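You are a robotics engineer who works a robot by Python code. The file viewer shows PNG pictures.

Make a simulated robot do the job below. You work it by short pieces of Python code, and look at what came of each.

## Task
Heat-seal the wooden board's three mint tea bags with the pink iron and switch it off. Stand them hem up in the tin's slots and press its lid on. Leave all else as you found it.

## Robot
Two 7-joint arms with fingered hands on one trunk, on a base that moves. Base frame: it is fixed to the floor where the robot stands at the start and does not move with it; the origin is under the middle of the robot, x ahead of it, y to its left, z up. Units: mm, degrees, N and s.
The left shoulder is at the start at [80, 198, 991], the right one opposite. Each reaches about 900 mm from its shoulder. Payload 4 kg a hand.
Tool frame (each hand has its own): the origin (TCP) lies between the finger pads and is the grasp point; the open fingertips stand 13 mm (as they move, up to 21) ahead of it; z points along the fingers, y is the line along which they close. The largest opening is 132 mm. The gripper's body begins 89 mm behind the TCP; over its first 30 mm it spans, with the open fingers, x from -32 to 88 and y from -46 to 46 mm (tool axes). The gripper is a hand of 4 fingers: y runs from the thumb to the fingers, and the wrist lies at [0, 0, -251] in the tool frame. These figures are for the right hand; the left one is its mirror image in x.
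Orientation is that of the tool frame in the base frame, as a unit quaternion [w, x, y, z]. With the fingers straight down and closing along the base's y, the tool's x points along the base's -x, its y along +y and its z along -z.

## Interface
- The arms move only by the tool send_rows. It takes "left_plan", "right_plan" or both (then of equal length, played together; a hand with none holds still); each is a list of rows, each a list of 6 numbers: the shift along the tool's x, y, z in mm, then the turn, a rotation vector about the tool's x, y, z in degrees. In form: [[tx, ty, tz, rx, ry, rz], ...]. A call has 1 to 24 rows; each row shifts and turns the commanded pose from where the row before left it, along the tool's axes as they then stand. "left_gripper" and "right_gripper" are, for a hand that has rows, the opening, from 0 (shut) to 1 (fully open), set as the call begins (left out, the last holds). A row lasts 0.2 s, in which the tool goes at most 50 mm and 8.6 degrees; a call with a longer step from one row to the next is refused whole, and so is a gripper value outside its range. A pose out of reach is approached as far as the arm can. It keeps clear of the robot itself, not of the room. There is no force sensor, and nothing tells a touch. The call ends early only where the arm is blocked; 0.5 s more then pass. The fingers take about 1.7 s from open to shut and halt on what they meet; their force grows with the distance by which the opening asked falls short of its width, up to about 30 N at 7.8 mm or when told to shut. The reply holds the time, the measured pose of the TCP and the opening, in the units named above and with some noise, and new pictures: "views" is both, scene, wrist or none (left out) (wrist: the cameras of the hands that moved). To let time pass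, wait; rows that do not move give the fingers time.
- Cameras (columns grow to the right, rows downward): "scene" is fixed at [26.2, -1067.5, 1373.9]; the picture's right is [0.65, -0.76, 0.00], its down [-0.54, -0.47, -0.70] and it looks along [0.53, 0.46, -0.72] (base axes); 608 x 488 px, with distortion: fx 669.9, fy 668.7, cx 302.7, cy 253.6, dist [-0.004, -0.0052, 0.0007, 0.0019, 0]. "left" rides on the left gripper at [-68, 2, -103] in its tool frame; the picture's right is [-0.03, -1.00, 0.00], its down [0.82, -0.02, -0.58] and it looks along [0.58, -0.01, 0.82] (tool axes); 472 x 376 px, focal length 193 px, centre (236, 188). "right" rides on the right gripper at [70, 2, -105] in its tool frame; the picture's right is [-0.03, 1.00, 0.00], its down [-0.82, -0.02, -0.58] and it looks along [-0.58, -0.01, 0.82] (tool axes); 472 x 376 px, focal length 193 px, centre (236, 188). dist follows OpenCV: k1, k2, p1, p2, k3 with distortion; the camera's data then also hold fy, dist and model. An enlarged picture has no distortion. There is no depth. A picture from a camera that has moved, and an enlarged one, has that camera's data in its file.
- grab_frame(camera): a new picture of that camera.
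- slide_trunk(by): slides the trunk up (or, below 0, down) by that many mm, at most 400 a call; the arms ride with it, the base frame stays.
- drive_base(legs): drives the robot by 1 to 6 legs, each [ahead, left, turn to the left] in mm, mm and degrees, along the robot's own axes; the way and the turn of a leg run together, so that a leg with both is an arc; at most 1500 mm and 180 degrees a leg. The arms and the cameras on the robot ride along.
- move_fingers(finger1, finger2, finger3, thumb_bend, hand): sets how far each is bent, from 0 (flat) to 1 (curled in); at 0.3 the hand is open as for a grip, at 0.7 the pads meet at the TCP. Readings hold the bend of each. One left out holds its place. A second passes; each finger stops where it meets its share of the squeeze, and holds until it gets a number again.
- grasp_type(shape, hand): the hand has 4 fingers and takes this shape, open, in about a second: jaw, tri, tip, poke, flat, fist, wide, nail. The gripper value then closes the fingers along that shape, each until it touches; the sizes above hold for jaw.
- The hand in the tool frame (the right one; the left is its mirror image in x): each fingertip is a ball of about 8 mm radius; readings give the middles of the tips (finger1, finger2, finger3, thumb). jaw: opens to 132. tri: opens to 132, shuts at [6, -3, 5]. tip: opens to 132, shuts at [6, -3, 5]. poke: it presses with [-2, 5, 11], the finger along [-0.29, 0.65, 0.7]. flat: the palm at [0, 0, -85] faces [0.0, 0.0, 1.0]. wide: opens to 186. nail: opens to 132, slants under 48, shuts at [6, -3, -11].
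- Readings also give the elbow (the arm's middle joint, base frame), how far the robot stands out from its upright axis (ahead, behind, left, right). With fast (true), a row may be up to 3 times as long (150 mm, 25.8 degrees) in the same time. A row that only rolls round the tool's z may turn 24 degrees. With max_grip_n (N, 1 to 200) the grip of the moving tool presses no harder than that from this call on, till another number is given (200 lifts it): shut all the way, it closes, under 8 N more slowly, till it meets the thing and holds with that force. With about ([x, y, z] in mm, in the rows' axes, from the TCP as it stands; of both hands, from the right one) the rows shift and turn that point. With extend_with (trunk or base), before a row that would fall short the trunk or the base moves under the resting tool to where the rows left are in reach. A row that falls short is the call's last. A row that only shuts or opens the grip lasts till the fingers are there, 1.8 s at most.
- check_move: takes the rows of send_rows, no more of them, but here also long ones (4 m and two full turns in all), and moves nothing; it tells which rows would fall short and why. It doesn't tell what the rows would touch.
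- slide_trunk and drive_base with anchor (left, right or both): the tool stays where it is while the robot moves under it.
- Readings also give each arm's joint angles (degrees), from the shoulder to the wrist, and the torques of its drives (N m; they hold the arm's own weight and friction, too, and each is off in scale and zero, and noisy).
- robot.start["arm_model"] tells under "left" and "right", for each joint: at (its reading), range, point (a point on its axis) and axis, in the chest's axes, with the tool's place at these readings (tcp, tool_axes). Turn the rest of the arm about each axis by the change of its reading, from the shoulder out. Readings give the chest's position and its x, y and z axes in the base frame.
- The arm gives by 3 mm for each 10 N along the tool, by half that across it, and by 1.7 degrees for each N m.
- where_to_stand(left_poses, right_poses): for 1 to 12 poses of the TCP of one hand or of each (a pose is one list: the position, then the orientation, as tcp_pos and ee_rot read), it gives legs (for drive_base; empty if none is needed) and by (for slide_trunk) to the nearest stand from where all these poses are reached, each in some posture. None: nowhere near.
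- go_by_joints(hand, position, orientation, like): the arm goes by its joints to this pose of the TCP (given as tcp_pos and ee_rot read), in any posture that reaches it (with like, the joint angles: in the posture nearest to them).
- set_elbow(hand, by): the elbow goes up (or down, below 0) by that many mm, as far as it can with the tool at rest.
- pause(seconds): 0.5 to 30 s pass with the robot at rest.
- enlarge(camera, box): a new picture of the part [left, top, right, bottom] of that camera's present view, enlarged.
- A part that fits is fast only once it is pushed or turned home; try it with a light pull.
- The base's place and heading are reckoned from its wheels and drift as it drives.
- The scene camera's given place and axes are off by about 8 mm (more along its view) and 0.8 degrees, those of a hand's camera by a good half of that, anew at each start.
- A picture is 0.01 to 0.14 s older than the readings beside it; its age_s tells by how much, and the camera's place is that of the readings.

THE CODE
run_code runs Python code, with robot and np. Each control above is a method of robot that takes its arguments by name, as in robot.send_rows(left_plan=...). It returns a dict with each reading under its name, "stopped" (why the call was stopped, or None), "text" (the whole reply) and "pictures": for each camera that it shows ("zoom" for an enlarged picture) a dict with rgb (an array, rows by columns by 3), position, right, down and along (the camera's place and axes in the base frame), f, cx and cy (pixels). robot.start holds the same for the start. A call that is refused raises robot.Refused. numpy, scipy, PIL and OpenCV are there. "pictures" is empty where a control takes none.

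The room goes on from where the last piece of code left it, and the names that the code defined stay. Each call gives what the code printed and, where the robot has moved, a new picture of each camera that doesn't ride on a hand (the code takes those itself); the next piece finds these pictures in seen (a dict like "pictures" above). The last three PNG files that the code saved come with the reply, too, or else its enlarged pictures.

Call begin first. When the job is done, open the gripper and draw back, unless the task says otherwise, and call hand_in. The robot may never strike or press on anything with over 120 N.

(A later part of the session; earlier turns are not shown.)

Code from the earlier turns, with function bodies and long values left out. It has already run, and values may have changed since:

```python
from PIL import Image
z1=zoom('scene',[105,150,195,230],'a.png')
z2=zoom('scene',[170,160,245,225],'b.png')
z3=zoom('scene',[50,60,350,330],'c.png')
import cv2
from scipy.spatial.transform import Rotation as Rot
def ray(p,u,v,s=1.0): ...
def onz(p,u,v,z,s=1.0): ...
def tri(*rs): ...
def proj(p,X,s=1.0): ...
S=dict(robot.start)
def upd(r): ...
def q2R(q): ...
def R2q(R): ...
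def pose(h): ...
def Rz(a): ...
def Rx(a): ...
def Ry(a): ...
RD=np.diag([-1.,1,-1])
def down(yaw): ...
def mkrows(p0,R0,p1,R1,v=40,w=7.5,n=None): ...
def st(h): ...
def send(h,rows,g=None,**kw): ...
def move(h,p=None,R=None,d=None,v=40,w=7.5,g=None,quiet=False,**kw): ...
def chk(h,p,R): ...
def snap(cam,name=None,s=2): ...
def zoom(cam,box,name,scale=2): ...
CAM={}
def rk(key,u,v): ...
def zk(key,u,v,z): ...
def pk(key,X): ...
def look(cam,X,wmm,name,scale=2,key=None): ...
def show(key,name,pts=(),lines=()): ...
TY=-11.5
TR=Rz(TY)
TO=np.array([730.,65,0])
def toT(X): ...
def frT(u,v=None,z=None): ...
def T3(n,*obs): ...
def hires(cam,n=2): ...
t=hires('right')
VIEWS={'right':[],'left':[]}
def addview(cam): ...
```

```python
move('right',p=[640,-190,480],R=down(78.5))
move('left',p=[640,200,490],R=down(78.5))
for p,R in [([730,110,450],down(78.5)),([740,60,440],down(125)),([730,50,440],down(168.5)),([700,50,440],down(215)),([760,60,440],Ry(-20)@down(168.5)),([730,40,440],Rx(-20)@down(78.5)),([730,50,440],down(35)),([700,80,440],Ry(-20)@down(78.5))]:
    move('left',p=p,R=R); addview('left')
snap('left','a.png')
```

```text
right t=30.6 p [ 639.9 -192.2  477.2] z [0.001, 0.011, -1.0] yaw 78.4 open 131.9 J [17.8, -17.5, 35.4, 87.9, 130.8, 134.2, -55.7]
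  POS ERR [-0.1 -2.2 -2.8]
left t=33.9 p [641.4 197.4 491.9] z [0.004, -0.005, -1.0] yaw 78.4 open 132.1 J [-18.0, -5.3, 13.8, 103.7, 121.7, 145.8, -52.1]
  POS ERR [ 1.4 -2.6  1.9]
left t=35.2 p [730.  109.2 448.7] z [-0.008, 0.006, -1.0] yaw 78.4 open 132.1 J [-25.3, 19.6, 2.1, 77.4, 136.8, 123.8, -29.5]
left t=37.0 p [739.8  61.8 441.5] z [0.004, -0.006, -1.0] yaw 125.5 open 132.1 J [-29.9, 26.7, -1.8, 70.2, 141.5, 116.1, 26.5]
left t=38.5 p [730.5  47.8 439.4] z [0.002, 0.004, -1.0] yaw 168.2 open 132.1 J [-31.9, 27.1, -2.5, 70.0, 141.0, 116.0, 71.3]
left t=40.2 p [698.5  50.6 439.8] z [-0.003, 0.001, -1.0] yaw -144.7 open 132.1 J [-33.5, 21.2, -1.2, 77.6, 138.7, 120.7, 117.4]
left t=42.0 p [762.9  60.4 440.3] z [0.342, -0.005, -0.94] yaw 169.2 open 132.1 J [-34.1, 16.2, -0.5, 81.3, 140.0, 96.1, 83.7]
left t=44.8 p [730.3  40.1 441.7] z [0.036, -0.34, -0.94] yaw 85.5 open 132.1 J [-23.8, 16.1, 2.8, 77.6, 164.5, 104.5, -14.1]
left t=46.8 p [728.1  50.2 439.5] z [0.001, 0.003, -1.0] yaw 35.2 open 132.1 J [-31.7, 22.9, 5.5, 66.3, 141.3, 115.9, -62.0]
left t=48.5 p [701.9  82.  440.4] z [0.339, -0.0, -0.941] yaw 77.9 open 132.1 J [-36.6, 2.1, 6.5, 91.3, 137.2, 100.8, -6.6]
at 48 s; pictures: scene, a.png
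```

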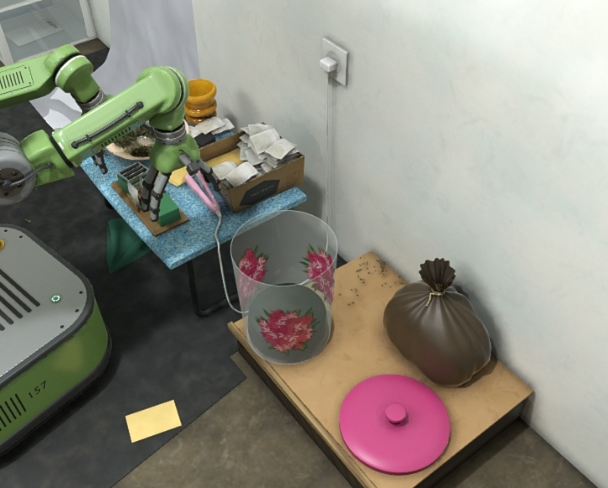

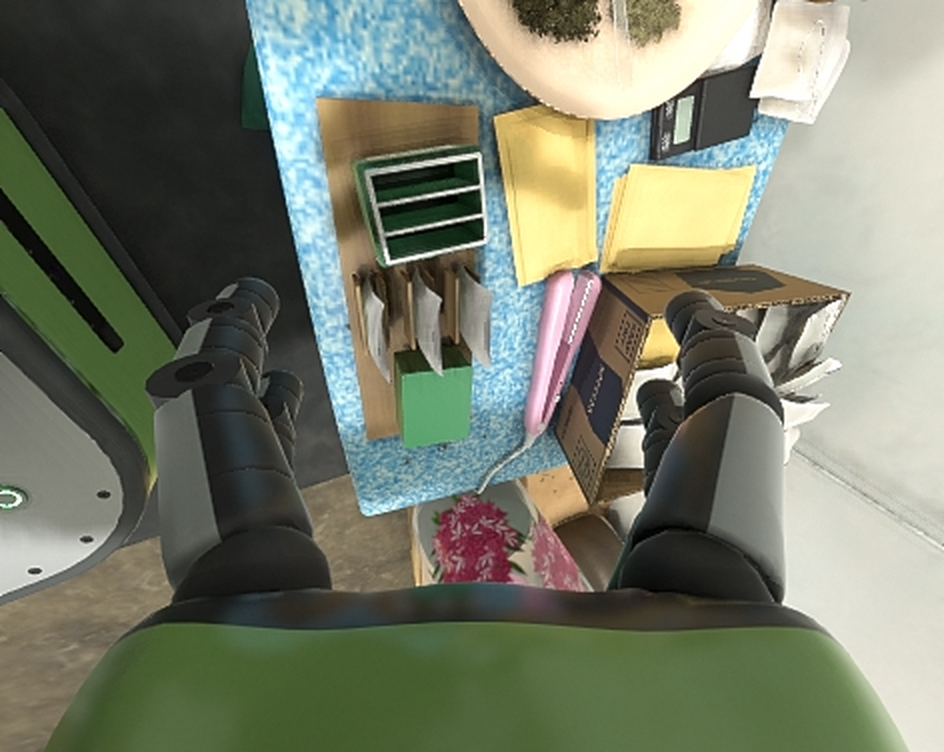

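```python
from scipy.optimize import least_squares
def comp(tl):
    im=np.vstack([np.hstack([tl[0]['rgb'],tl[1]['rgb']]),np.hstack([tl[2]['rgb'],tl[3]['rgb']])])
    p=dict(tl[0]); p['rgb']=im
    return p
ALL=[(c,comp(tl)) for c in ('right','left') for tl in VIEWS[c]]
sift=cv2.SIFT_create(6000,contrastThreshold=0.02)
FE=[]
for c,p in ALL:
    g=cv2.cvtColor(p['rgb'],cv2.COLOR_RGB2GRAY)
    g=cv2.createCLAHE(2.0,(8,8)).apply(g)
    m=np.full(g.shape,255,np.uint8); m[580:]=0; m[270:,140:350]=0; m[270:,620:880]=0
    k,d=sift.detectAndCompute(g,m)
    uv=np.array([x.pt for x in k])+0.25  # continuous coords (SIFT has +0.25 bias)
    FE.append((uv,d))
def camR(p):
    M=np.column_stack([p['right'],p['down'],p['along']]); U,_,Vt=np.linalg.svd(M); return U@Vt
def dirs(p,uv):
    d=np.column_stack([(uv[:,0]-p['cx'])/p['f'],(uv[:,1]-p['cy'])/p['f'],np.ones(len(uv))]); return d/np.linalg.norm(d,axis=1)[:,None]
def pairgeo(o1,d1,o2,d2):
    n=np.cross(d1,d2); nn=np.linalg.norm(n,axis=1); b=o2-o1
    dist=(n@b)/nn
    t1=np.einsum('ij,ij->i',np.cross(b,d2),n)/nn**2; t2=np.einsum('ij,ij->i',np.cross(b,d1),n)/nn**2
    return dist,t1,t2
bf=cv2.BFMatcher(); PAIRS=[]
for i in range(len(ALL)):
    for j in range(i+1,len(ALL)):
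        pi,pj=ALL[i][1],ALL[j][1]
        if np.linalg.norm(pi['position']-pj['position'])<30: continue
        mm=bf.knnMatch(FE[i][1],FE[j][1],k=2)
        g=[(a.queryIdx,a.trainIdx) for a,b in mm if a.distance<0.75*b.distance]
        if len(g)<8: continue
        g=np.array(g); di=dirs(pi,FE[i][0][g[:,0]]); dj=dirs(pj,FE[j][0][g[:,1]])
        dist,t1,t2=pairgeo(pi['position'],di@camR(pi).T,pj['position'],dj@camR(pj).T)
        X=pi['position']+t1[:,None]*(di@camR(pi).T)
        ok=(abs(dist)<15)&(t1>100)&(t2>100)&(X[:,2]>230)&(X[:,2]<420)
        if ok.sum()>=8:
            idx=np.where(ok)[0]; np.random.shuffle(idx); idx=idx[:120]
            PAIRS.append((i,j,di[idx],dj[idx]))
print(len(PAIRS),sum(len(p[2]) for p in PAIRS))
NV=len(ALL); R0s=[camR(p) for c,p in ALL]
def cams(x):
    out=[]
    for k,(c,p) in enumerate(ALL):
        e=x[:6] if c=='right' else x[6:12]; v=x[12+6*k:18+6*k]
        out.append((p['position']+R0s[k]@e[:3]+v[:3],R0s[k]@Rot.from_rotvec(np.radians(e[3:]+v[3:])).as_matrix()))
    return out
def res(x,raw=False):
    C=cams(x); r=[]
    for i,j,di,dj in PAIRS:
        dist,t1,t2=pairgeo(C[i][0],di@C[i][1].T,C[j][0],dj@C[j][1].T)
        r.append(dist/np.hypot(t1,t2)*386/0.6)
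    r=np.concatenate(r)
    if raw: return r*0.6
    r=np.sign(r)*np.sqrt(np.log1p(r**2))
    pv=x[12:].reshape(-1,6)/np.array([.3,.3,.3,.1,.1,.1])*2
    return np.concatenate([r,pv.ravel(),x[:12]/np.array([5,5,5,.5,.5,.5]*2)])
import time;t0=time.time()
x0=np.zeros(12+6*NV)
s1=least_squares(lambda y:res(np.r_[y,np.zeros(6*NV)]),np.zeros(12))
print(np.round(s1.x,2).tolist(),np.median(abs(res(x0,1))),np.median(abs(res(np.r_[s1.x,np.zeros(6*NV)],1))),time.time()-t0)
s2=least_squares(res,np.r_[s1.x,np.zeros(6*NV)],max_nfev=15)
print(np.round(s2.x[:12],2).tolist(),np.median(abs(res(s2.x,1))),time.time()-t0)
print(np.round(s2.x[12:].reshape(-1,6),2).tolist())
```

```text
129 11417
[-3.9, 3.95, -4.84, 0.61, -0.08, 0.16, -1.79, 3.74, -15.11, 0.4, 0.47, -0.04] 2.582886254171011 0.5014371878016941 9.940125465393066
[-4.25, 3.13, -5.3, 0.65, -0.03, 0.2, -1.03, 1.62, -14.46, 0.23, 0.29, -0.17] 0.08852889246742367 41.17346453666687
[[-0.25, 0.06, 0.08, -0.02, 0.1, 0.04], [0.14, 0.14, 0.41, -0.12, 0.01, 0.08], [0.17, -0.31, -0.51, -0.07, -0.08, -0.12], [-0.18, 0.2, 0.05, 0.1, -0.0, -0.06], [-0.12, -0.04, 0.1, 0.0, -0.04, 0.04], [0.15, 0.34, -0.15, -0.04, 0.04, -0.06], [0.09, -0.34, 0.52, 0.07, -0.11, -0.01], [0.21, -0.08, 0.32, 0.07, -0.06, -0.07], [-0.15, 0.31, -0.74, 0.01, 0.14, 0.15], [0.17, -0.2, 0.07, -0.05, 0.07, -0.0], [0.05, 0.31, 0.2, 0.04, -0.01, 0.09], [0.21, -0.13, -0.07, -0.08, -0.06, -0.03], [-0.3, 0.07, -0.1, 0.08, 0.11, 0.06], [-0.0, -0.4, -0.27, 0.07, -0.12, -0.01], [0.08, 0.02, 0.2, -0.04, 0.03, -0.0], [-0.06, -0.1, 0.13, -0.08, 0.09, -0.08], [-0.2, 0.17, -0.22, 0.07, -0.1, -0.03]]
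at 48 s; pictures: none, as the robot has not moved
```

```python
CAL={'right':s2.x[:6].copy(),'left':s2.x[6:12].copy(),'scene':np.zeros(6)}
def fix(p,cam):
    if p.get('fixed'): return p
    p=dict(p); R=camR(p); e=CAL[cam]
    p['position']=p['position']+R@e[:3]; R=R@Rot.from_rotvec(np.radians(e[3:])).as_matrix()
    p['right'],p['down'],p['along']=R.T; p['fixed']=True; p['cam']=cam
    return p
def ray(p,u,v,s=1.0):
    u=(u+0.5)/s; v=(v+0.5)/s
    d=np.array(p['along'])+np.array(p['right'])*(u-p['cx'])/p['f']+np.array(p['down'])*(v-p['cy'])/p.get('fy',p['f'])
    return np.array(p['position'],float),d/np.linalg.norm(d)
def proj(p,X,s=1.0):
    d=np.array(X,float)-p['position']; z=d@p['along']
    return np.array([(p['cx']+p['f']*(d@p['right'])/z)*s-0.5,(p['cy']+p.get('fy',p['f'])*(d@p['down'])/z)*s-0.5])
_zoom=zoom; _snap=snap
def zoom(cam,box,name,scale=2): return fix(_zoom(cam,box,name,scale),cam)
def snap(cam,name=None,s=2,key=None):
    p=fix(_snap(cam,name,s),cam); p['s']=s
    if key: CAM[key]=p
    return p
for k in CAM: CAM[k]=fix(CAM[k],'right')
hinge=T3('hinge',('A',72,598),('Bi',165,327),('Ci',509,72))
btn=T3('btn',('A',158,624),('Bi',301,374),('Ci',484,231))
led=T3('led',('A',199,625),('Bi',367,378),('Ci',489,298))
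T3('plate far rear top',('A',298,629),('Bi',518,386),('Ci',511,446))
T3('plate far tip top',('A',433,644),('Bi',737,415),('Ci',514,619))
T3('plate near tip top',('Bi',748,352),('Ci',576,626))
T3('board corner far-right',('Bi',153,14),('Ci',817,122))
T3('env corner',('A',423,508),('Bi',711,177),('Ci',707,574),('C',219,256))
T3('env corner2',('A',461,644),('Bi',776,433),('Ci',502,623))
T3('bag3 L',('A',499,486),('C',442,501))
T3('bag2 L',('A',504,381),('C',598,498))
T3('bag1 L',('A',512,256),('C',752,495))
T3('bag3 R',('A',318,490),('C',457,258))
T3('bag2 R',('A',307,386),('C',622,255))
T3('bag1 R',('A',297,262),('C',790,250))
T3('tin near R',('A',565,256),('C',685,492))
T3('tin near L',('A',750,227),('C',685,627))
T3('tin far R',('A',575,461),('C',419,524))
T3('tin far L',('A',737,439),('C',444,652))
T3('lid near L',('A',271,269),('C',708,156))
T3('lid far L',('A',282,439),('C',435,153),('Ci',873,495))
T3('lid far R',('A',64,436),('Ci',894,206))
def tips(h):
    p,R=pose(h); return np.array([p+R@np.array(t) for t in S[h+'_fingertips']])
def showtips(key,h,name):
    z=CAM[key]; s=z['s']
    im=np.array(Image.fromarray(z['rgb']).resize((int(z['rgb'].shape[1]*s),int(z['rgb'].shape[0]*s)),Image.LANCZOS))
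    for X in tips(h):
        u,v=pk(key,X); rr=8*z['f']*s/((X-z['position'])@z['along'])
        cv2.circle(im,(int(round(u)),int(round(v))),int(rr),(255,0,0),1)
    Image.fromarray(im).save(name)
snap('left',key='t1'); showtips('t1','left','a.png')
snap('right',key='t2'); showtips('t2','right','b.png')
```

```text
hinge [ 790.3 -108.3  299.1] T [  93.7 -157.7  299.1] [0.6, 0.6, 0.3]
btn [809.  -79.6 300.9] T [ 106.3 -125.9  300.9] [0.8, 0.4, 0.5]
led [814.9 -64.6 298.8] T [ 109.  -110.1  298.8] [0.7, 0.5, 0.4]
plate far rear top [825.8 -26.6 298.8] T [112.1 -70.7 298.8] [1.0, 0.5, 0.5]
plate far tip top [847.1  26.5 299. ] T [122.4 -14.4 299. ] [0.8, 0.8, 0.5]
plate near tip top [830.   33.6 298.8] T [104.3 -10.8 298.8] [0.0, 0.0]
board corner far-right [726.8 -82.2 282.4] T [  26.2 -144.9  282.4] [0.4, 0.4]
env corner [789.3  33.5 284.2] T [ 64.4 -19.1 284.2] [0.9, 0.2, 0.7, 0.2]
env corner2 [860.6  35.6 285.7] T [133.8  -2.8 285.7] [0.7, 0.7, 1.3]
bag3 L [744.2  63.6 351.4] T [ 14.2   1.5 351.4] [0.6, 0.6]
bag2 L [712.4  69.8 352. ] T [-18.2   1.2 352. ] [0.7, 0.7]
bag1 L [681.1  76.5 351.8] T [-50.2   1.5 351.8] [0.8, 0.8]
bag3 R [733.6  10.8 346.4] T [ 14.4 -52.4 346.4] [3.9, 3.9]
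bag2 R [703.   17.  345.4] T [-16.9 -52.4 345.4] [3.0, 3.0]
bag1 R [671.6  23.9 343.6] T [-49.  -52.  343.6] [2.5, 2.5]
tin near R [690.7  91.6 332.5] T [-43.8  18.3 332.5] [0.2, 0.2]
tin near L [693.8 138.3 333. ] T [-50.1  64.6 333. ] [0.4, 0.4]
tin far R [752.5  87.6 332.6] T [ 17.5  26.6 332.6] [0.4, 0.4]
tin far L [755.4 135.1 332.4] T [ 10.9  73.8 332.4] [1.0, 1.0]
lid near L [679.   12.7 320.6] T [-39.5 -61.4 320.6] [1.0, 1.0]
lid far L [731.4  -0.4 319.9] T [ 14.4 -63.8 319.9] [0.5, 0.3, 0.2]
lid far R [714.8 -66.8 320.5] T [  11.4 -132.2  320.5] [0.4, 0.4]
at 48 s; pictures: a.png, b.png
```

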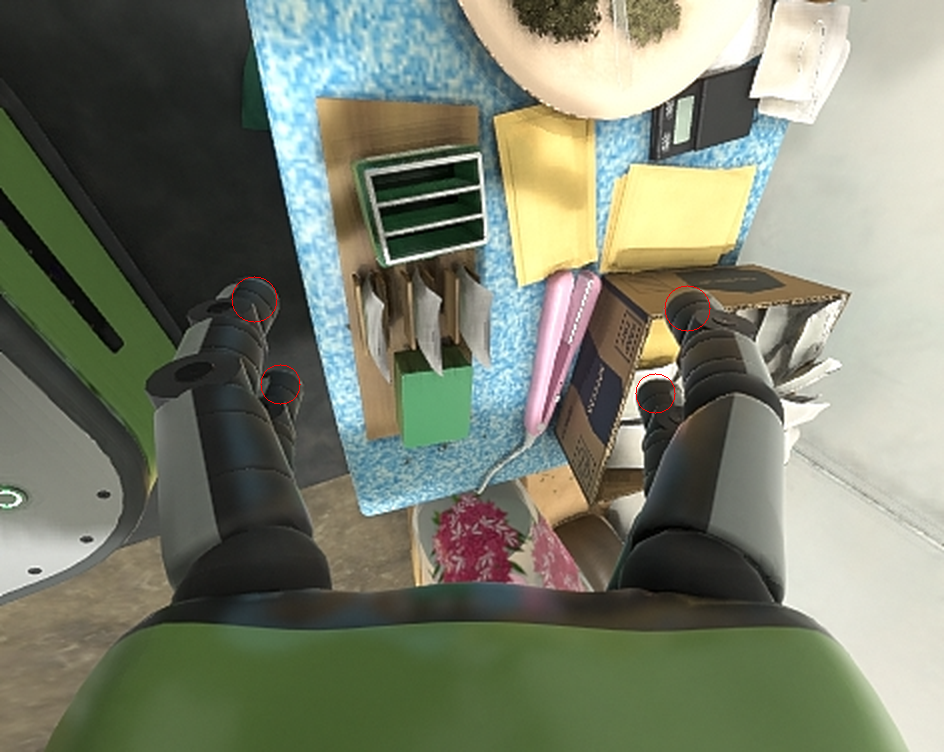

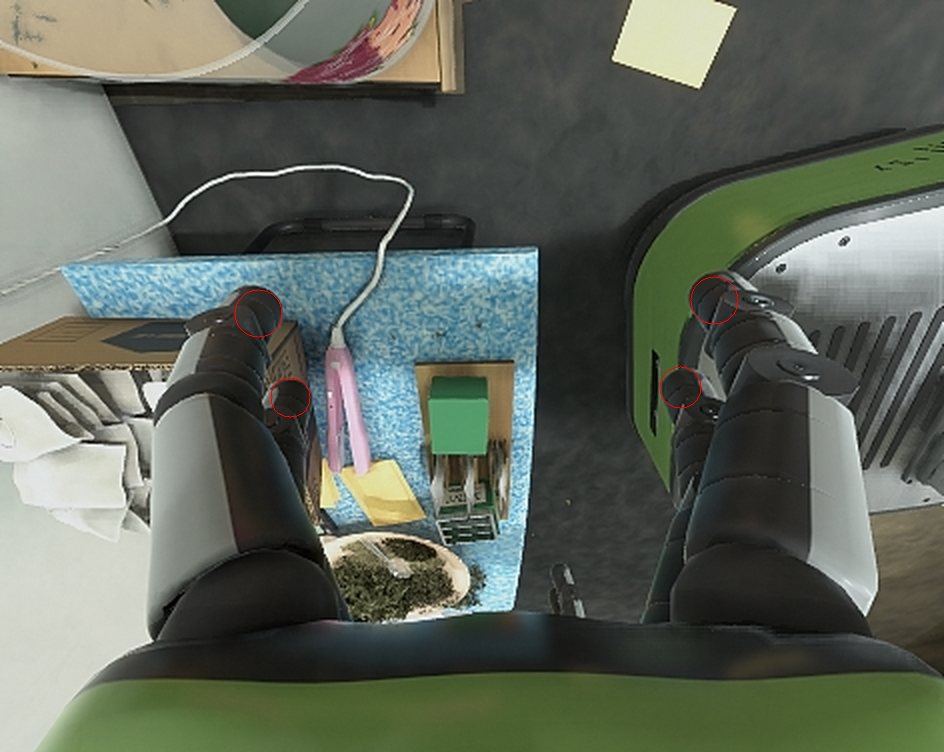

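```python
C=cams(s2.x); PTS=[]
for i,j,di,dj in PAIRS:
    a=di@C[i][1].T;b=dj@C[j][1].T
    dist,t1,t2=pairgeo(C[i][0],a,C[j][0],b)
    ok=(abs(dist)<0.3)&(np.einsum('ij,ij->i',a,b)<0.96)
    PTS+=list((C[i][0]+t1[:,None]*a)[ok])
PTS=np.array(PTS); h,e=np.histogram(PTS[:,2],bins=np.arange(270,290,0.5)); print(list(zip(e,h)))
move('left',p=[640,250,480],R=down(78.5))
move('right',p=[560,-250,500])
look('scene',[760,-20,290],330,'a.png',scale=1.6,key='S1')
look('scene',[900,-50,330],450,'b.png',scale=1.6,key='S2')
```

```text
[(np.float64(270.0), np.int64(0)), (np.float64(270.5), np.int64(0)), (np.float64(271.0), np.int64(0)), (np.float64(271.5), np.int64(0)), (np.float64(272.0), np.int64(0)), (np.float64(272.5), np.int64(0)), (np.float64(273.0), np.int64(0)), (np.float64(273.5), np.int64(2)), (np.float64(274.0), np.int64(0)), (np.float64(274.5), np.int64(0)), (np.float64(275.0), np.int64(2)), (np.float64(275.5), np.int64(0)), (np.float64(276.0), np.int64(1)), (np.float64(276.5), np.int64(2)), (np.float64(277.0), np.int64(1)), (np.float64(277.5), np.int64(13)), (np.float64(278.0), np.int64(29)), (np.float64(278.5), np.int64(194)), (np.float64(279.0), np.int64(1445)), (np.float64(279.5), np.int64(3698)), (np.float64(280.0), np.int64(498)), (np.float64(280.5), np.int64(117)), (np.float64(281.0), np.int64(35)), (np.float64(281.5), np.int64(4)), (np.float64(282.0), np.int64(4)), (np.float64(282.5), np.int64(3)), (np.float64(283.0), np.int64(1)), (np.float64(283.5), np.int64(1)), (np.float64(284.0), np.int64(3)), (np.float64(284.5), np.int64(1)), (np.float64(285.0), np.int64(0)), (np.float64(285.5), np.int64(0)), (np.float64(286.0), np.int64(1)), (np.float64(286.5), np.int64(1)), (np.float64(287.0), np.int64(3)), (np.float64(287.5), np.int64(0)), (np.float64(288.0), np.int64(0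)), (np.float64(288.5), np.int64(0)), (np.float64(289.0), np.int64(1))]
left t=49.9 p [641.8 249.3 480.7] z [0.002, -0.009, -1.0] yaw 78.6 open 132.1 J [-9.4, -11.4, 21.1, 99.6, 126.2, 140.3, -56.2]
right t=51.1 p [ 559.  -248.7  501.5] z [-0.003, 0.0, -1.0] yaw 78.4 open 131.9 J [33.1, -30.5, 43.9, 95.3, 126.3, 139.7, -75.1]
at 51 s; pictures: scene, a.png, b.png
```

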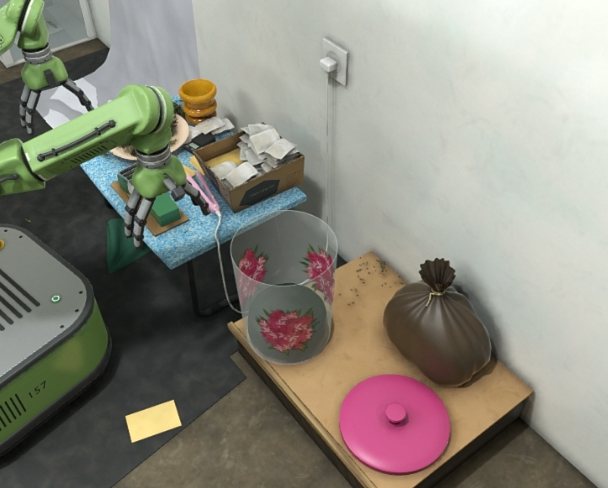

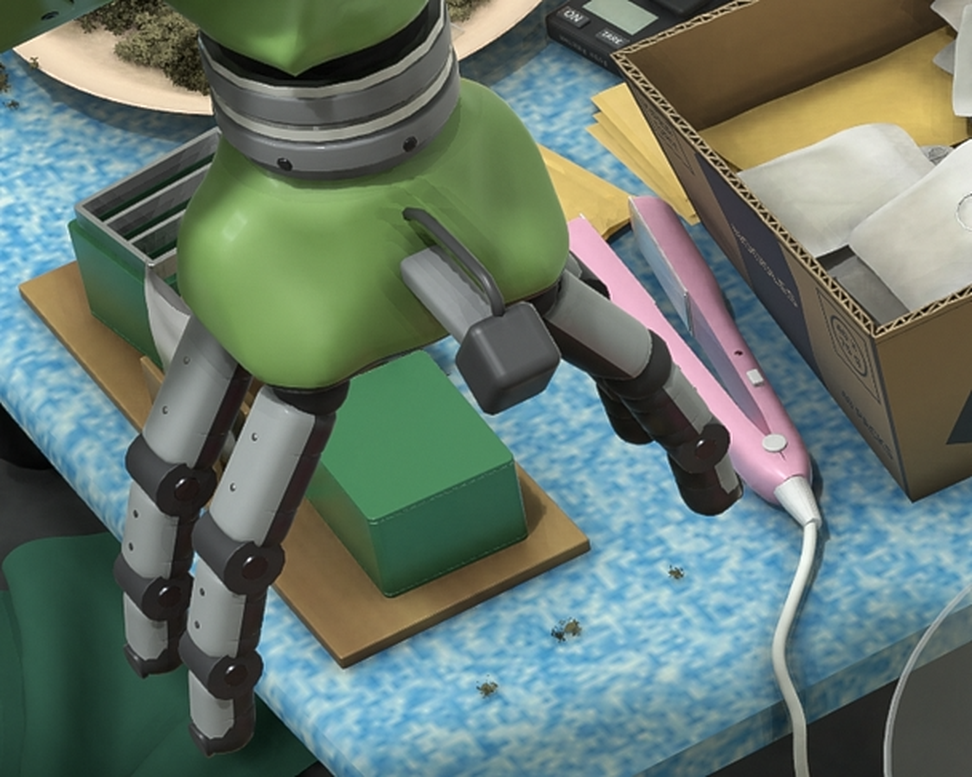

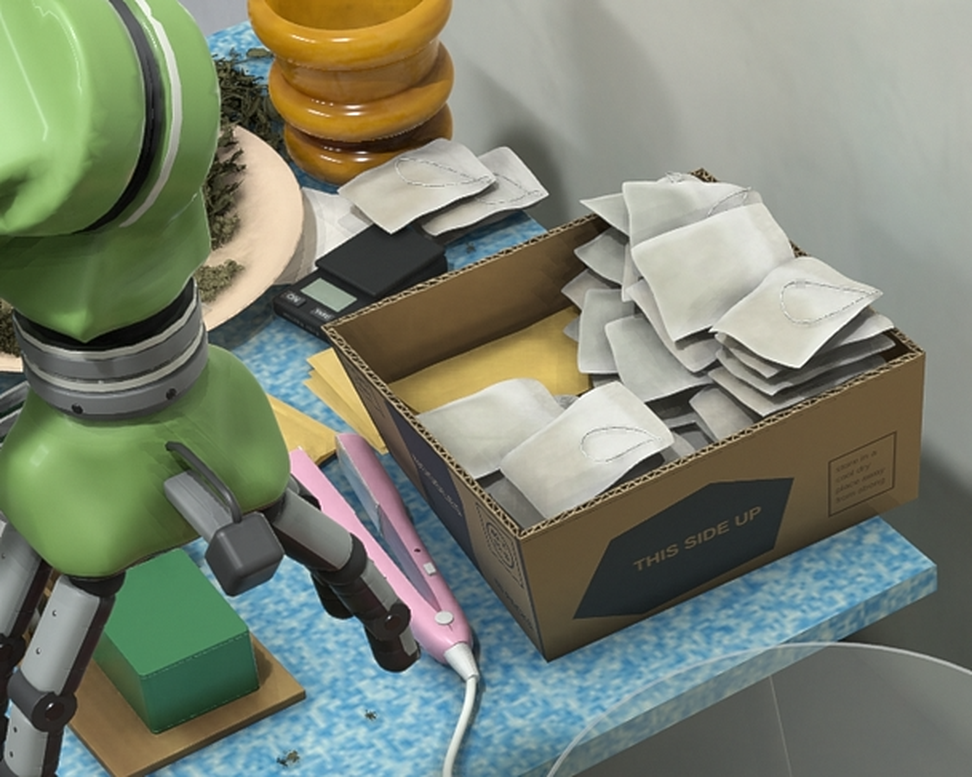

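```python
ZT=279.6
obs=[(z1,(275,300),[690.7,91.6,332.5]),(z1,(174,218),[693.8,138.3,333]),(z1,(473,189),[752.5,87.6,332.6]),(z1,(368,113),[755.4,135.1,332.4]),
(z1,(385,241),[712.4,69.8,352]),(z1,(498,191),[744.2,63.6,351.4]),(z1,(457,494),[679,12.7,320.6]),(z1,(642,414),[731.4,-.4,319.9]),(z1,(768,560),[714.8,-66.8,320.5]),(z1,(869,675),[726.8,-82.2,283]),
(z2,(577,543),hinge),(z2,(545,433),btn),(z2,(517,394),led),(z2,(337,138),[847.1,26.5,299]),(z2,(257,165),[830,33.6,298.8])]
def rs(e):
    CAL['scene']=e
    return np.concatenate([(proj(fix(z,'scene'),X,1.6)-uv)/(z['f']*1.6/1500) for z,uv,X in obs]+[e/np.array([10,10,15,1,1,1])])
s=least_squares(rs,np.zeros(6)); print(np.round(s.x,2).tolist()); print(rs(s.x).reshape(-1,2).T)
CAL['scene']=s.x
for k,z in dict(z1=z1,z2=z2,z3=z3).items():
    CAM[k]=fix(z,'scene'); CAM[k]['s']=1.6
for k in ('S1','S2'):
    CAM[k]['fixed']=False; CAM[k]=fix(CAM[k],'scene')
def ortho(key,z,u0,u1,v0,v1,name=None,ppm=4,grid=10,ret=False):
    # picture: up = +u (away from robot), left = +v
    p=CAM[key] if isinstance(key,str) else key
    us=u1-(np.arange(int((u1-u0)*ppm))+.5)/ppm; vs=v1-(np.arange(int((v1-v0)*ppm))+.5)/ppm
    U,V=np.meshgrid(us,vs,indexing='ij'); X=np.stack([U,V,np.full_like(U,z)],-1)@TR.T+TO-p['position']
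    zz=X@p['along']; mx=p['cx']+p['f']*(X@p['right'])/zz-.5; my=p['cy']+p['f']*(X@p['down'])/zz-.5
    im=cv2.remap(p['rgb'],mx.astype(np.float32),my.astype(np.float32),cv2.INTER_CUBIC)
    if ret: return im
    m=np.percentile(im,98); im=np.clip(255*(im/m)**0.8,0,255).astype(np.uint8)
    ov=im.copy()
    for u in range(int(np.ceil(u0/grid))*grid,int(u1)+1,grid):
        y=int(round((u1-u)*ppm-.5)); cv2.line(ov,(0,y),(im.shape[1],y),(255,255,0),1)
    for v in range(int(np.ceil(v0/grid))*grid,int(v1)+1,grid):
        x=int(round((v1-v)*ppm-.5)); cv2.line(ov,(x,0),(x,im.shape[0]),(255,255,0),1)
    im=cv2.addWeighted(im,.72,ov,.28,0)
    for u in range(int(np.ceil(u0/grid))*grid,int(u1)+1,grid):
        cv2.putText(im,str(u),(0,int((u1-u)*ppm)+4),0,.4,(255,0,0),1,cv2.LINE_AA)
    for v in range(int(np.ceil(v0/grid))*grid,int(v1)+1,grid*(2 if grid*ppm<35 else 1)):
        cv2.putText(im,str(v),(int((v1-v)*ppm)-12,11),0,.4,(255,0,0),1,cv2.LINE_AA)
    if name: Image.fromarray(im).save(name)
    return im
move('right',p=[720,-120,450],R=down(78.5))
move('right',p=frT(100,-40,420),R=down(78.5))
look('right',frT(100,-100,290),260,'c.png',key='D')
ortho('D',290,40,160,-200,10,'a.png',ppm=5)
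snap('right','b.png',key='Df')
```

```text
[5.22, -3.58, -22.0, -0.18, -0.61, 0.33]
[[ 0.4 -0.6  0.5 -0.2 -0.2  0.  -1.7  0.7  0.7  0.2  0.2  0.3  0.3 -0.2 -0.4  0.5 -1.5 -0.6]
 [ 0.5  0.3  0.5 -0.1 -1.1 -0.8  0.  -0.2 -0.1 -0.5  0.4 -0.1  0.3  0.5  0.3 -0.4 -0.2  0.3]]
right t=52.8 p [ 721.1 -119.1  448.4] z [-0.006, 0.001, -1.0] yaw 78.4 open 131.9 J [4.2, -1.2, 25.6, 75.5, 136.3, 124.6, -36.0]
right t=54.3 p [820.5   5.1 422.3] z [-0.001, -0.006, -1.0] yaw 78.2 open 131.9 J [-10.7, 28.3, 8.9, 49.0, 147.0, 104.2, -10.2]
at 54 s; pictures: scene, c.png, a.png, b.png
```

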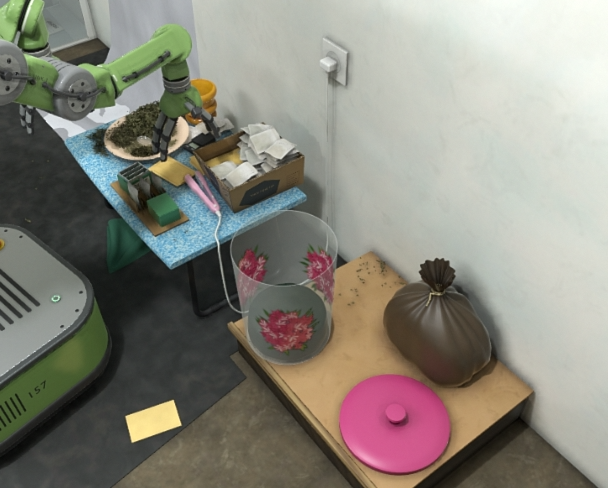

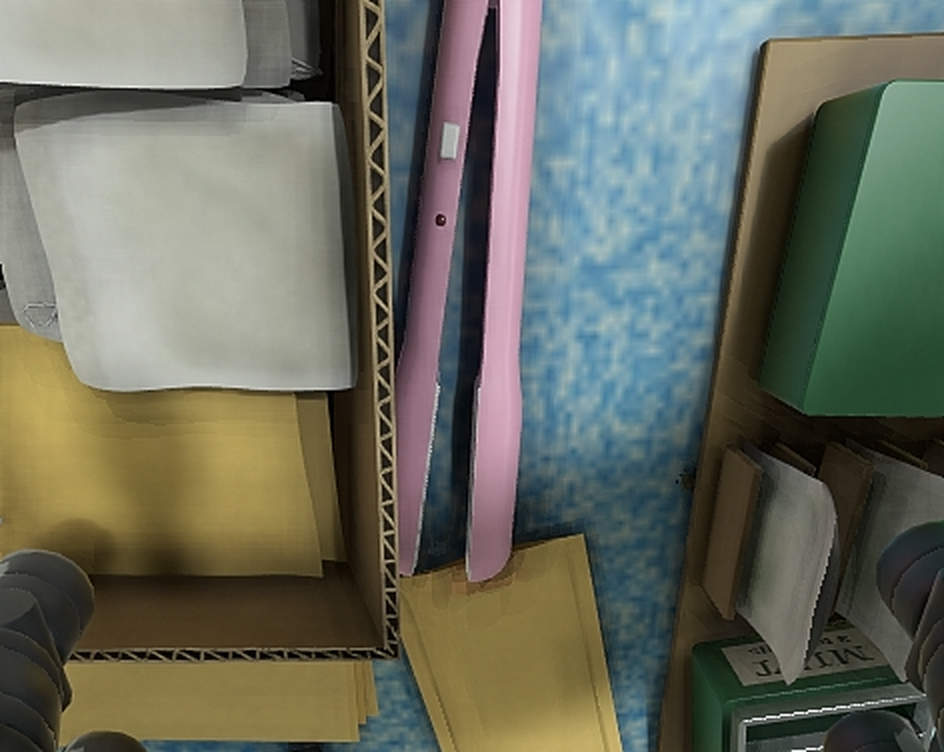

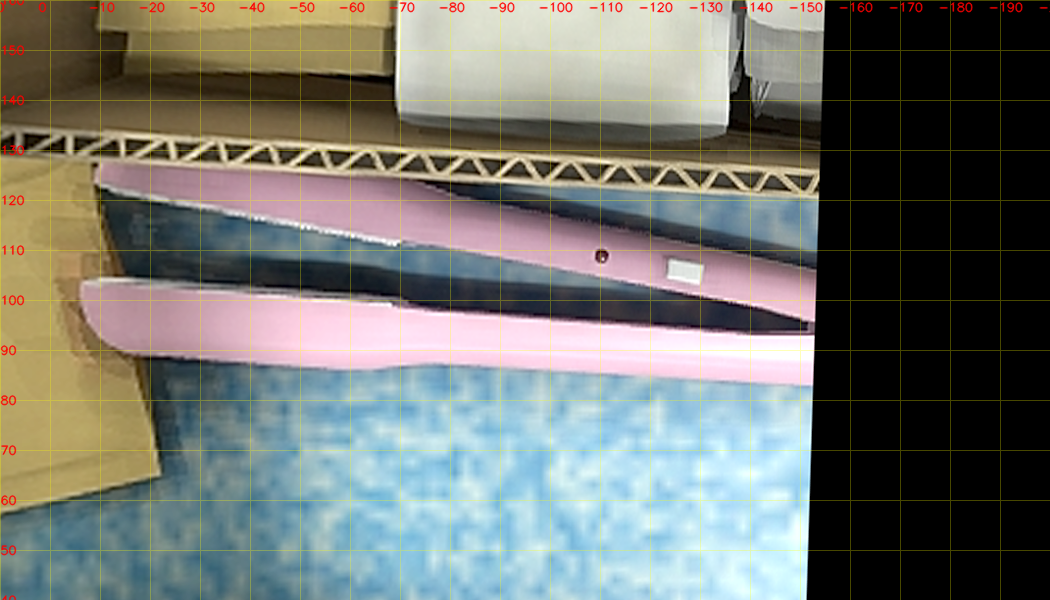

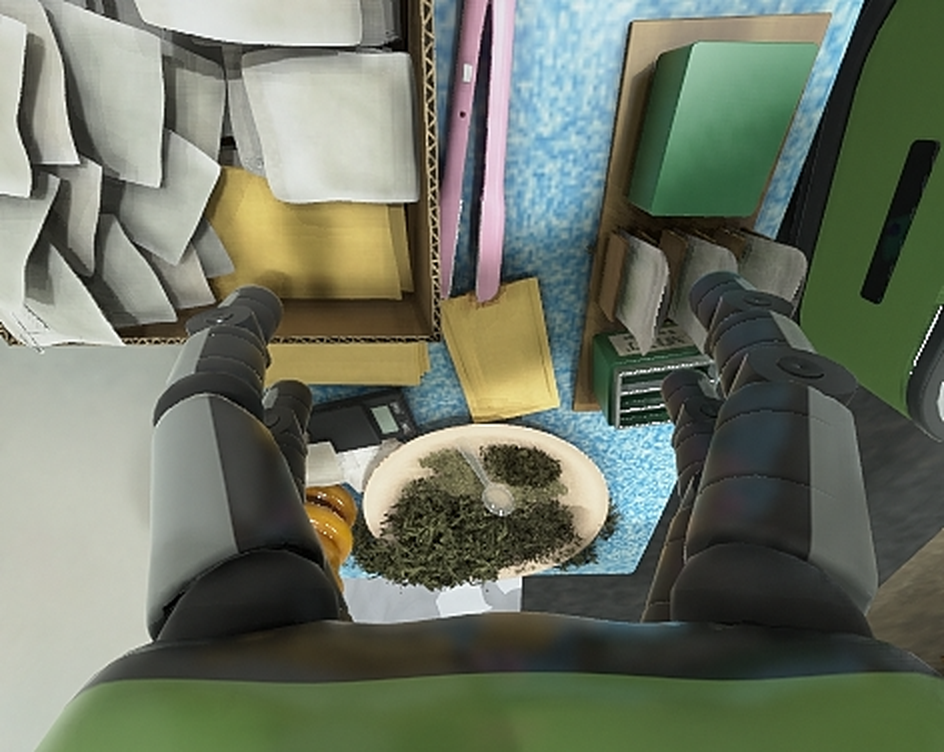

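```python
T3('box top near L',('D',397,657),('S2',325,328),('Bi',725,558))
print('box bottom near R',toT(zk('z2',808,641,ZT)))
print('box bottom near L',toT(zk('Bi',725,461,ZT)), toT(zk('Bi',210,420,ZT)))
for z in (340,345,350,355,360): print(z,toT(zk('z2',745,366,z)),toT(zk('D',384,0,z)),toT(zk('Ci',228,0,z)))
move('right',p=frT(70,-75,410),R=down(78.5))
look('right',btn,60,'a.png',key='E1')
look('right',frT(100,-110,290),220,'c.png',key='E')
ortho('E',290,40,160,-200,10,'b.png',ppm=5)
```

```text
box top near L [846.8  22.  365.5] T [123.  -18.8 365.5] [0.7, 1.0, 0.4]
box bottom near R [ 125.1 -192.4  279.6]
box bottom near L [146.4 -16.9 279.6] [ 128.4 -165.   279.6]
340 [ 128.1 -174.2  340. ] [ 116.8 -144.8  340. ] [ 128.6 -172.1  340. ]
345 [ 125.3 -179.4  345. ] [ 116.4 -143.9  345. ] [ 126.1 -172.1  345. ]
350 [ 122.4 -184.6  350. ] [ 116.1 -143.   350. ] [ 123.5 -172.   350. ]
355 [ 119.6 -189.7  355. ] [ 115.8 -142.2  355. ] [ 120.9 -171.9  355. ]
360 [ 116.8 -194.9  360. ] [ 115.4 -141.3  360. ] [ 118.3 -171.9  360. ]
right t=55.1 p [783.7 -22.9 408.4] z [0.009, 0.002, -1.0] yaw 78.8 open 131.9 J [-8.1, 16.8, 13.2, 59.1, 145.9, 107.3, -14.9]
at 55 s; pictures: scene, a.png, c.png, b.png
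```

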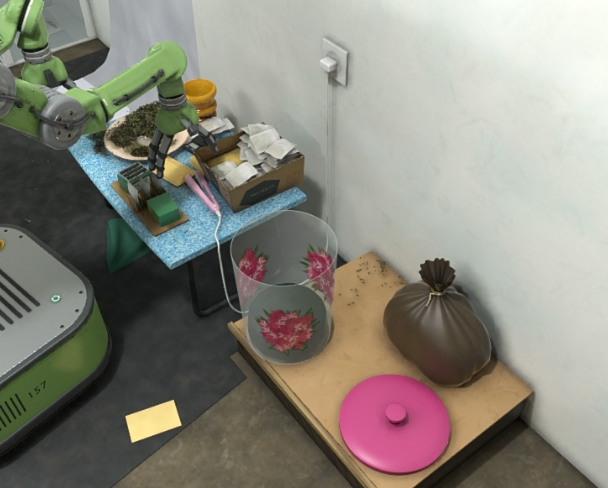

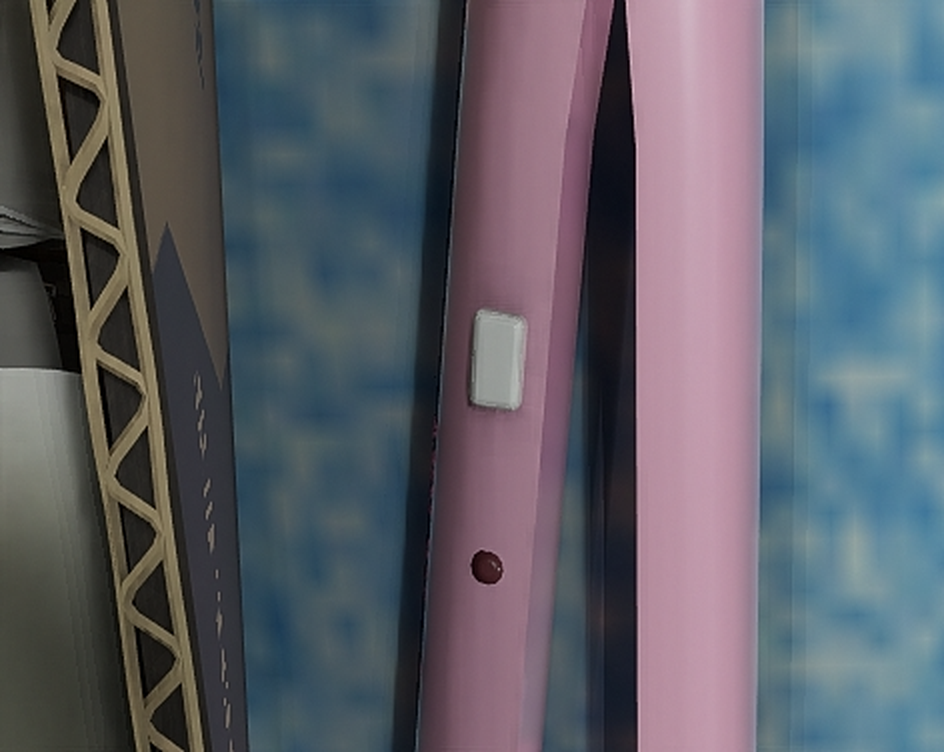

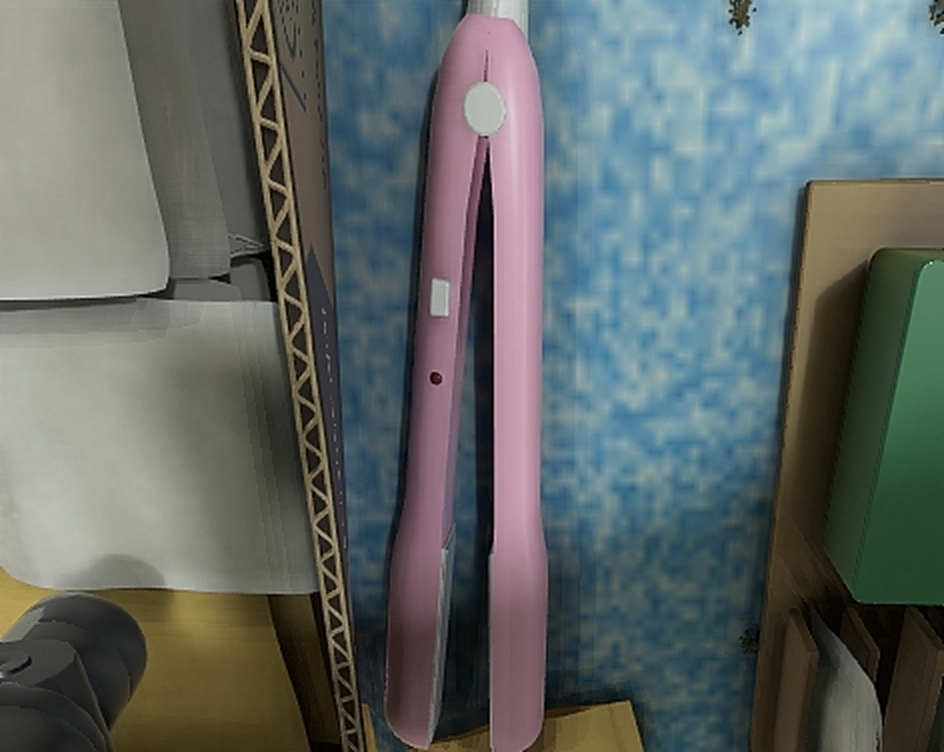

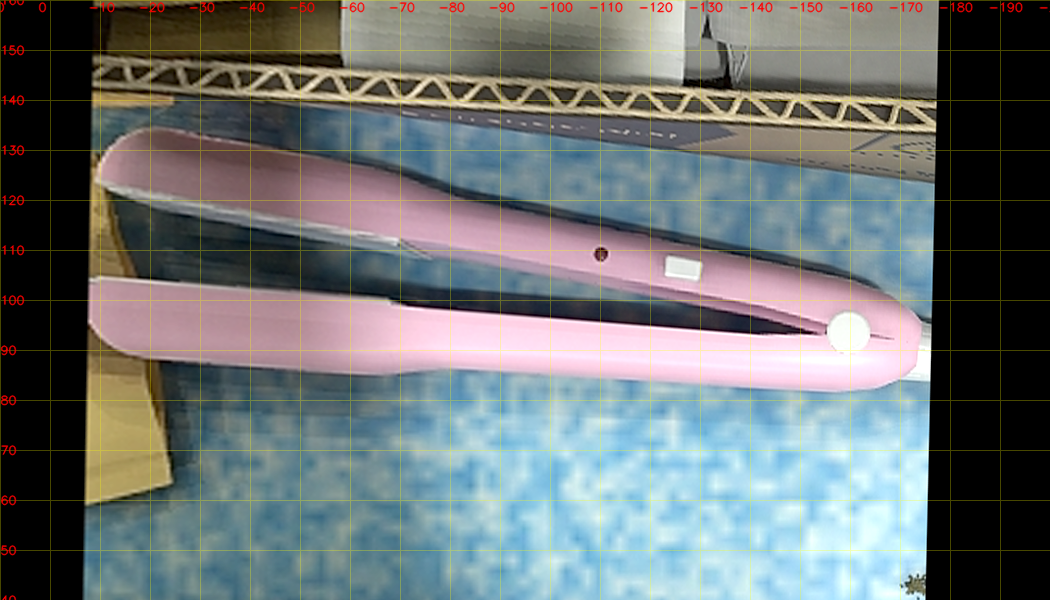

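```python
move('right',p=[700,-120,460],R=down(78.5))
move('right',p=[560,-260,450],R=Rz(56)@Ry(25)@RD)
def toolview(cam,h,xp=27,ppm=3.2):
    p,R=pose(h)
    z=look(cam,p+R@np.array([0,0,-50]),260,'tmp.png',scale=1)
    ys=-100+(np.arange(int(200*ppm))+.5)/ppm; zs=-130+(np.arange(int(160*ppm))+.5)/ppm
    Z,Y=np.meshgrid(zs,ys,indexing='ij'); X=np.stack([np.full_like(Y,xp),Y,Z],-1)@R.T+p-z['position']
    zz=X@z['along']; mx=z['cx']+z['f']*(X@z['right'])/zz-.5; my=z['cy']+z['f']*(X@z['down'])/zz-.5
    im=cv2.remap(z['rgb'],mx.astype(np.float32),my.astype(np.float32),cv2.INTER_CUBIC); ov=im.copy()
    for y in range(-100,101,20): cv2.line(ov,(int((y+100)*ppm),0),(int((y+100)*ppm),999),(255,255,0),1); cv2.putText(ov,str(y),(int((y+100)*ppm)-10,10),0,.4,(255,0,0),1)
    for y in range(-120,31,20): cv2.line(ov,(0,int((y+130)*ppm)),(999,int((y+130)*ppm)),(255,255,0),1); cv2.putText(ov,str(y),(0,int((y+130)*ppm)),0,.4,(255,0,0),1)
    return cv2.addWeighted(im,.55,ov,.45,0)
ims=[toolview('scene','right',18)]
for g in (0.35,0.2,0.0):
    send('right',[[0]*6],g=g); print(g,S['right_opening'],S['right_bend'],S['right_fingertips'],S['time'])
    ims.append(toolview('scene','right',18))
Image.fromarray(np.vstack([np.hstack(ims[:2]),np.hstack(ims[2:])])).save('a.png')
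import os; os.remove('tmp.png')
```

```text
right t=56.3 p [ 697.2 -118.7  462.2] z [0.0, 0.003, -1.0] yaw 78.4 open 131.9 J [4.7, -6.8, 29.1, 80.4, 134.1, 128.7, -39.0]
  POS ERR [-2.8  1.3  2.2]
right t=57.7 p [ 563.6 -260.5  448.2] z [-0.236, -0.348, -0.907] yaw 55.8 open 131.9 J [15.2, -20.7, 32.2, 85.7, 107.7, 131.6, -33.6]
  POS ERR [ 3.6 -0.5 -1.8]
0.35 45.5 [0.56, 0.56, 0.56, 0.56] [[17.9, 30.5, 5.1], [-17.2, 30.8, 4.9], [-18.0, -30.4, 4.2], [17.9, -31.1, 4.8]] 60.0
0.2 24.5 [0.63, 0.63, 0.63, 0.62] [[18.3, 20.0, 5.2], [-18.6, 19.4, 5.7], [-18.1, -19.2, 6.0], [18.7, -20.3, 4.8]] 61.1
0.0 0.0 [0.7, 0.71, 0.71, 0.7] [[17.8, 7.5, 4.2], [-18.1, 5.9, 4.8], [-17.9, -6.6, 4.7], [18.7, -4.9, 5.5]] 62.6
at 63 s; pictures: scene, a.png
```

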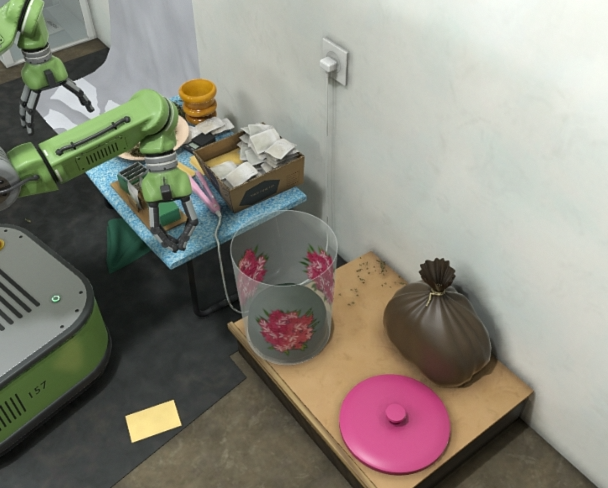

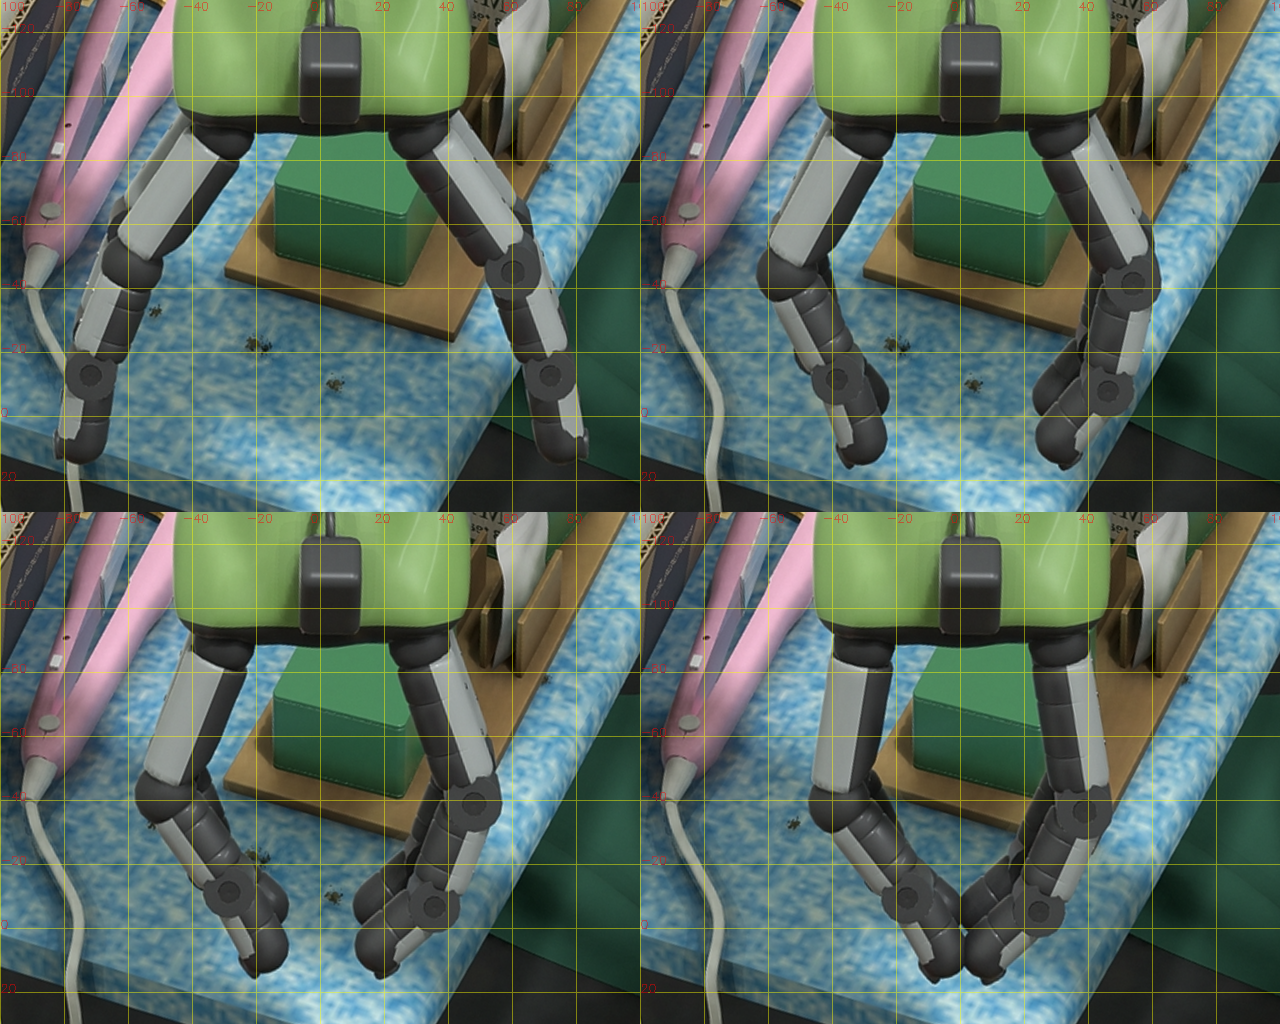

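```python
ims=[]
for sh in ('poke','tip','nail'):
    upd(robot.grasp_type(shape=sh,hand='right')); print(sh,S['right_opening'],S['right_bend'],S['right_fingertips'],S['time'])
    if sh!='poke':
        send('right',[[0]*6],g=0.2); print(sh,S['right_opening'],S['right_bend'],S['right_fingertips'],S['time'])
    ims.append(toolview('scene','right',10))
upd(robot.grasp_type(shape='jaw',hand='right'))
for b in (0.0,0.15,0.45,0.8,0.9,1.0):
    upd(robot.move_fingers(finger1=b,finger2=b,hand='right')); print(b,S['right_bend'],S['right_fingertips'])
ims.append(toolview('scene','right',18))
upd(robot.grasp_type(shape='jaw',hand='right'))
Image.fromarray(np.vstack([np.hstack(ims[:2]),np.hstack(ims[2:])])).save('a.png')
os.remove('tmp.png')
```

```text
poke 0.0 [0.81, 0.8, 0.8, 0.31] [[18.7, 9.1, -31.8], [-18.1, 8.8, -30.2], [-17.6, -9.9, -29.8], [0.9, 3.1, 5.4]] 64.2
tip 131.1 [0.31, 0.31, 0.31, 0.31] [[18.3, 72.1, 6.5], [-17.5, 72.9, 5.7], [-17.6, -71.5, 6.3], [16.2, -69.5, 8.3]] 65.1
tip 24.5 [0.68, 0.68, 0.68, 0.62] [[18.7, 13.6, 2.8], [-17.6, 13.3, 3.4], [-17.7, -12.5, 2.0], [17.9, -18.0, 3.2]] 67.5
nail 123.5 [0.31, 0.31, 0.31, 0.32] [[18.4, 74.2, 6.1], [-17.6, 73.1, 6.0], [-18.7, -73.0, 5.3], [18.7, -74.3, 6.1]] 68.4
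nail 23.6 [0.7, 0.7, 0.7, 0.52] [[18.1, 17.8, -12.2], [-17.7, 18.1, -11.1], [-18.5, -18.4, -12.6], [17.4, -20.1, -11.7]] 71.1
0.0 [0.01, 0.01, 0.3, 0.18] [[18.2, 103.1, -12.0], [-18.2, 102.3, -12.7], [-18.7, -73.0, 5.0], [18.2, -73.4, 4.5]]
0.15 [0.15, 0.14, 0.3, 0.2] [[17.8, 90.2, -3.0], [-18.3, 90.2, -3.0], [-18.7, -73.0, 5.0], [18.2, -73.4, 4.5]]
0.45 [0.38, 0.38, 0.3, 0.31] [[17.8, 60.0, 5.9], [-18.3, 60.8, 6.6], [-18.7, -73.0, 5.0], [18.2, -73.4, 4.5]]
0.8 [0.76, 0.75, 0.3, 0.33] [[17.8, 0.2, -3.8], [-18.0, 0.8, -4.0], [-18.7, -73.0, 5.0], [18.2, -73.4, 4.5]]
0.9 [0.9, 0.9, 0.3, 0.28] [[17.9, -18.1, -25.5], [-18.2, -18.5, -25.8], [-18.7, -73.0, 5.0], [18.2, -73.4, 4.5]]
1.0 [0.99, 0.99, 0.3, 0.26] [[18.5, -21.6, -41.7], [-17.6, -22.6, -42.6], [-18.7, -73.0, 5.0], [18.2, -73.4, 4.5]]
at 79 s; pictures: scene, a.png
```

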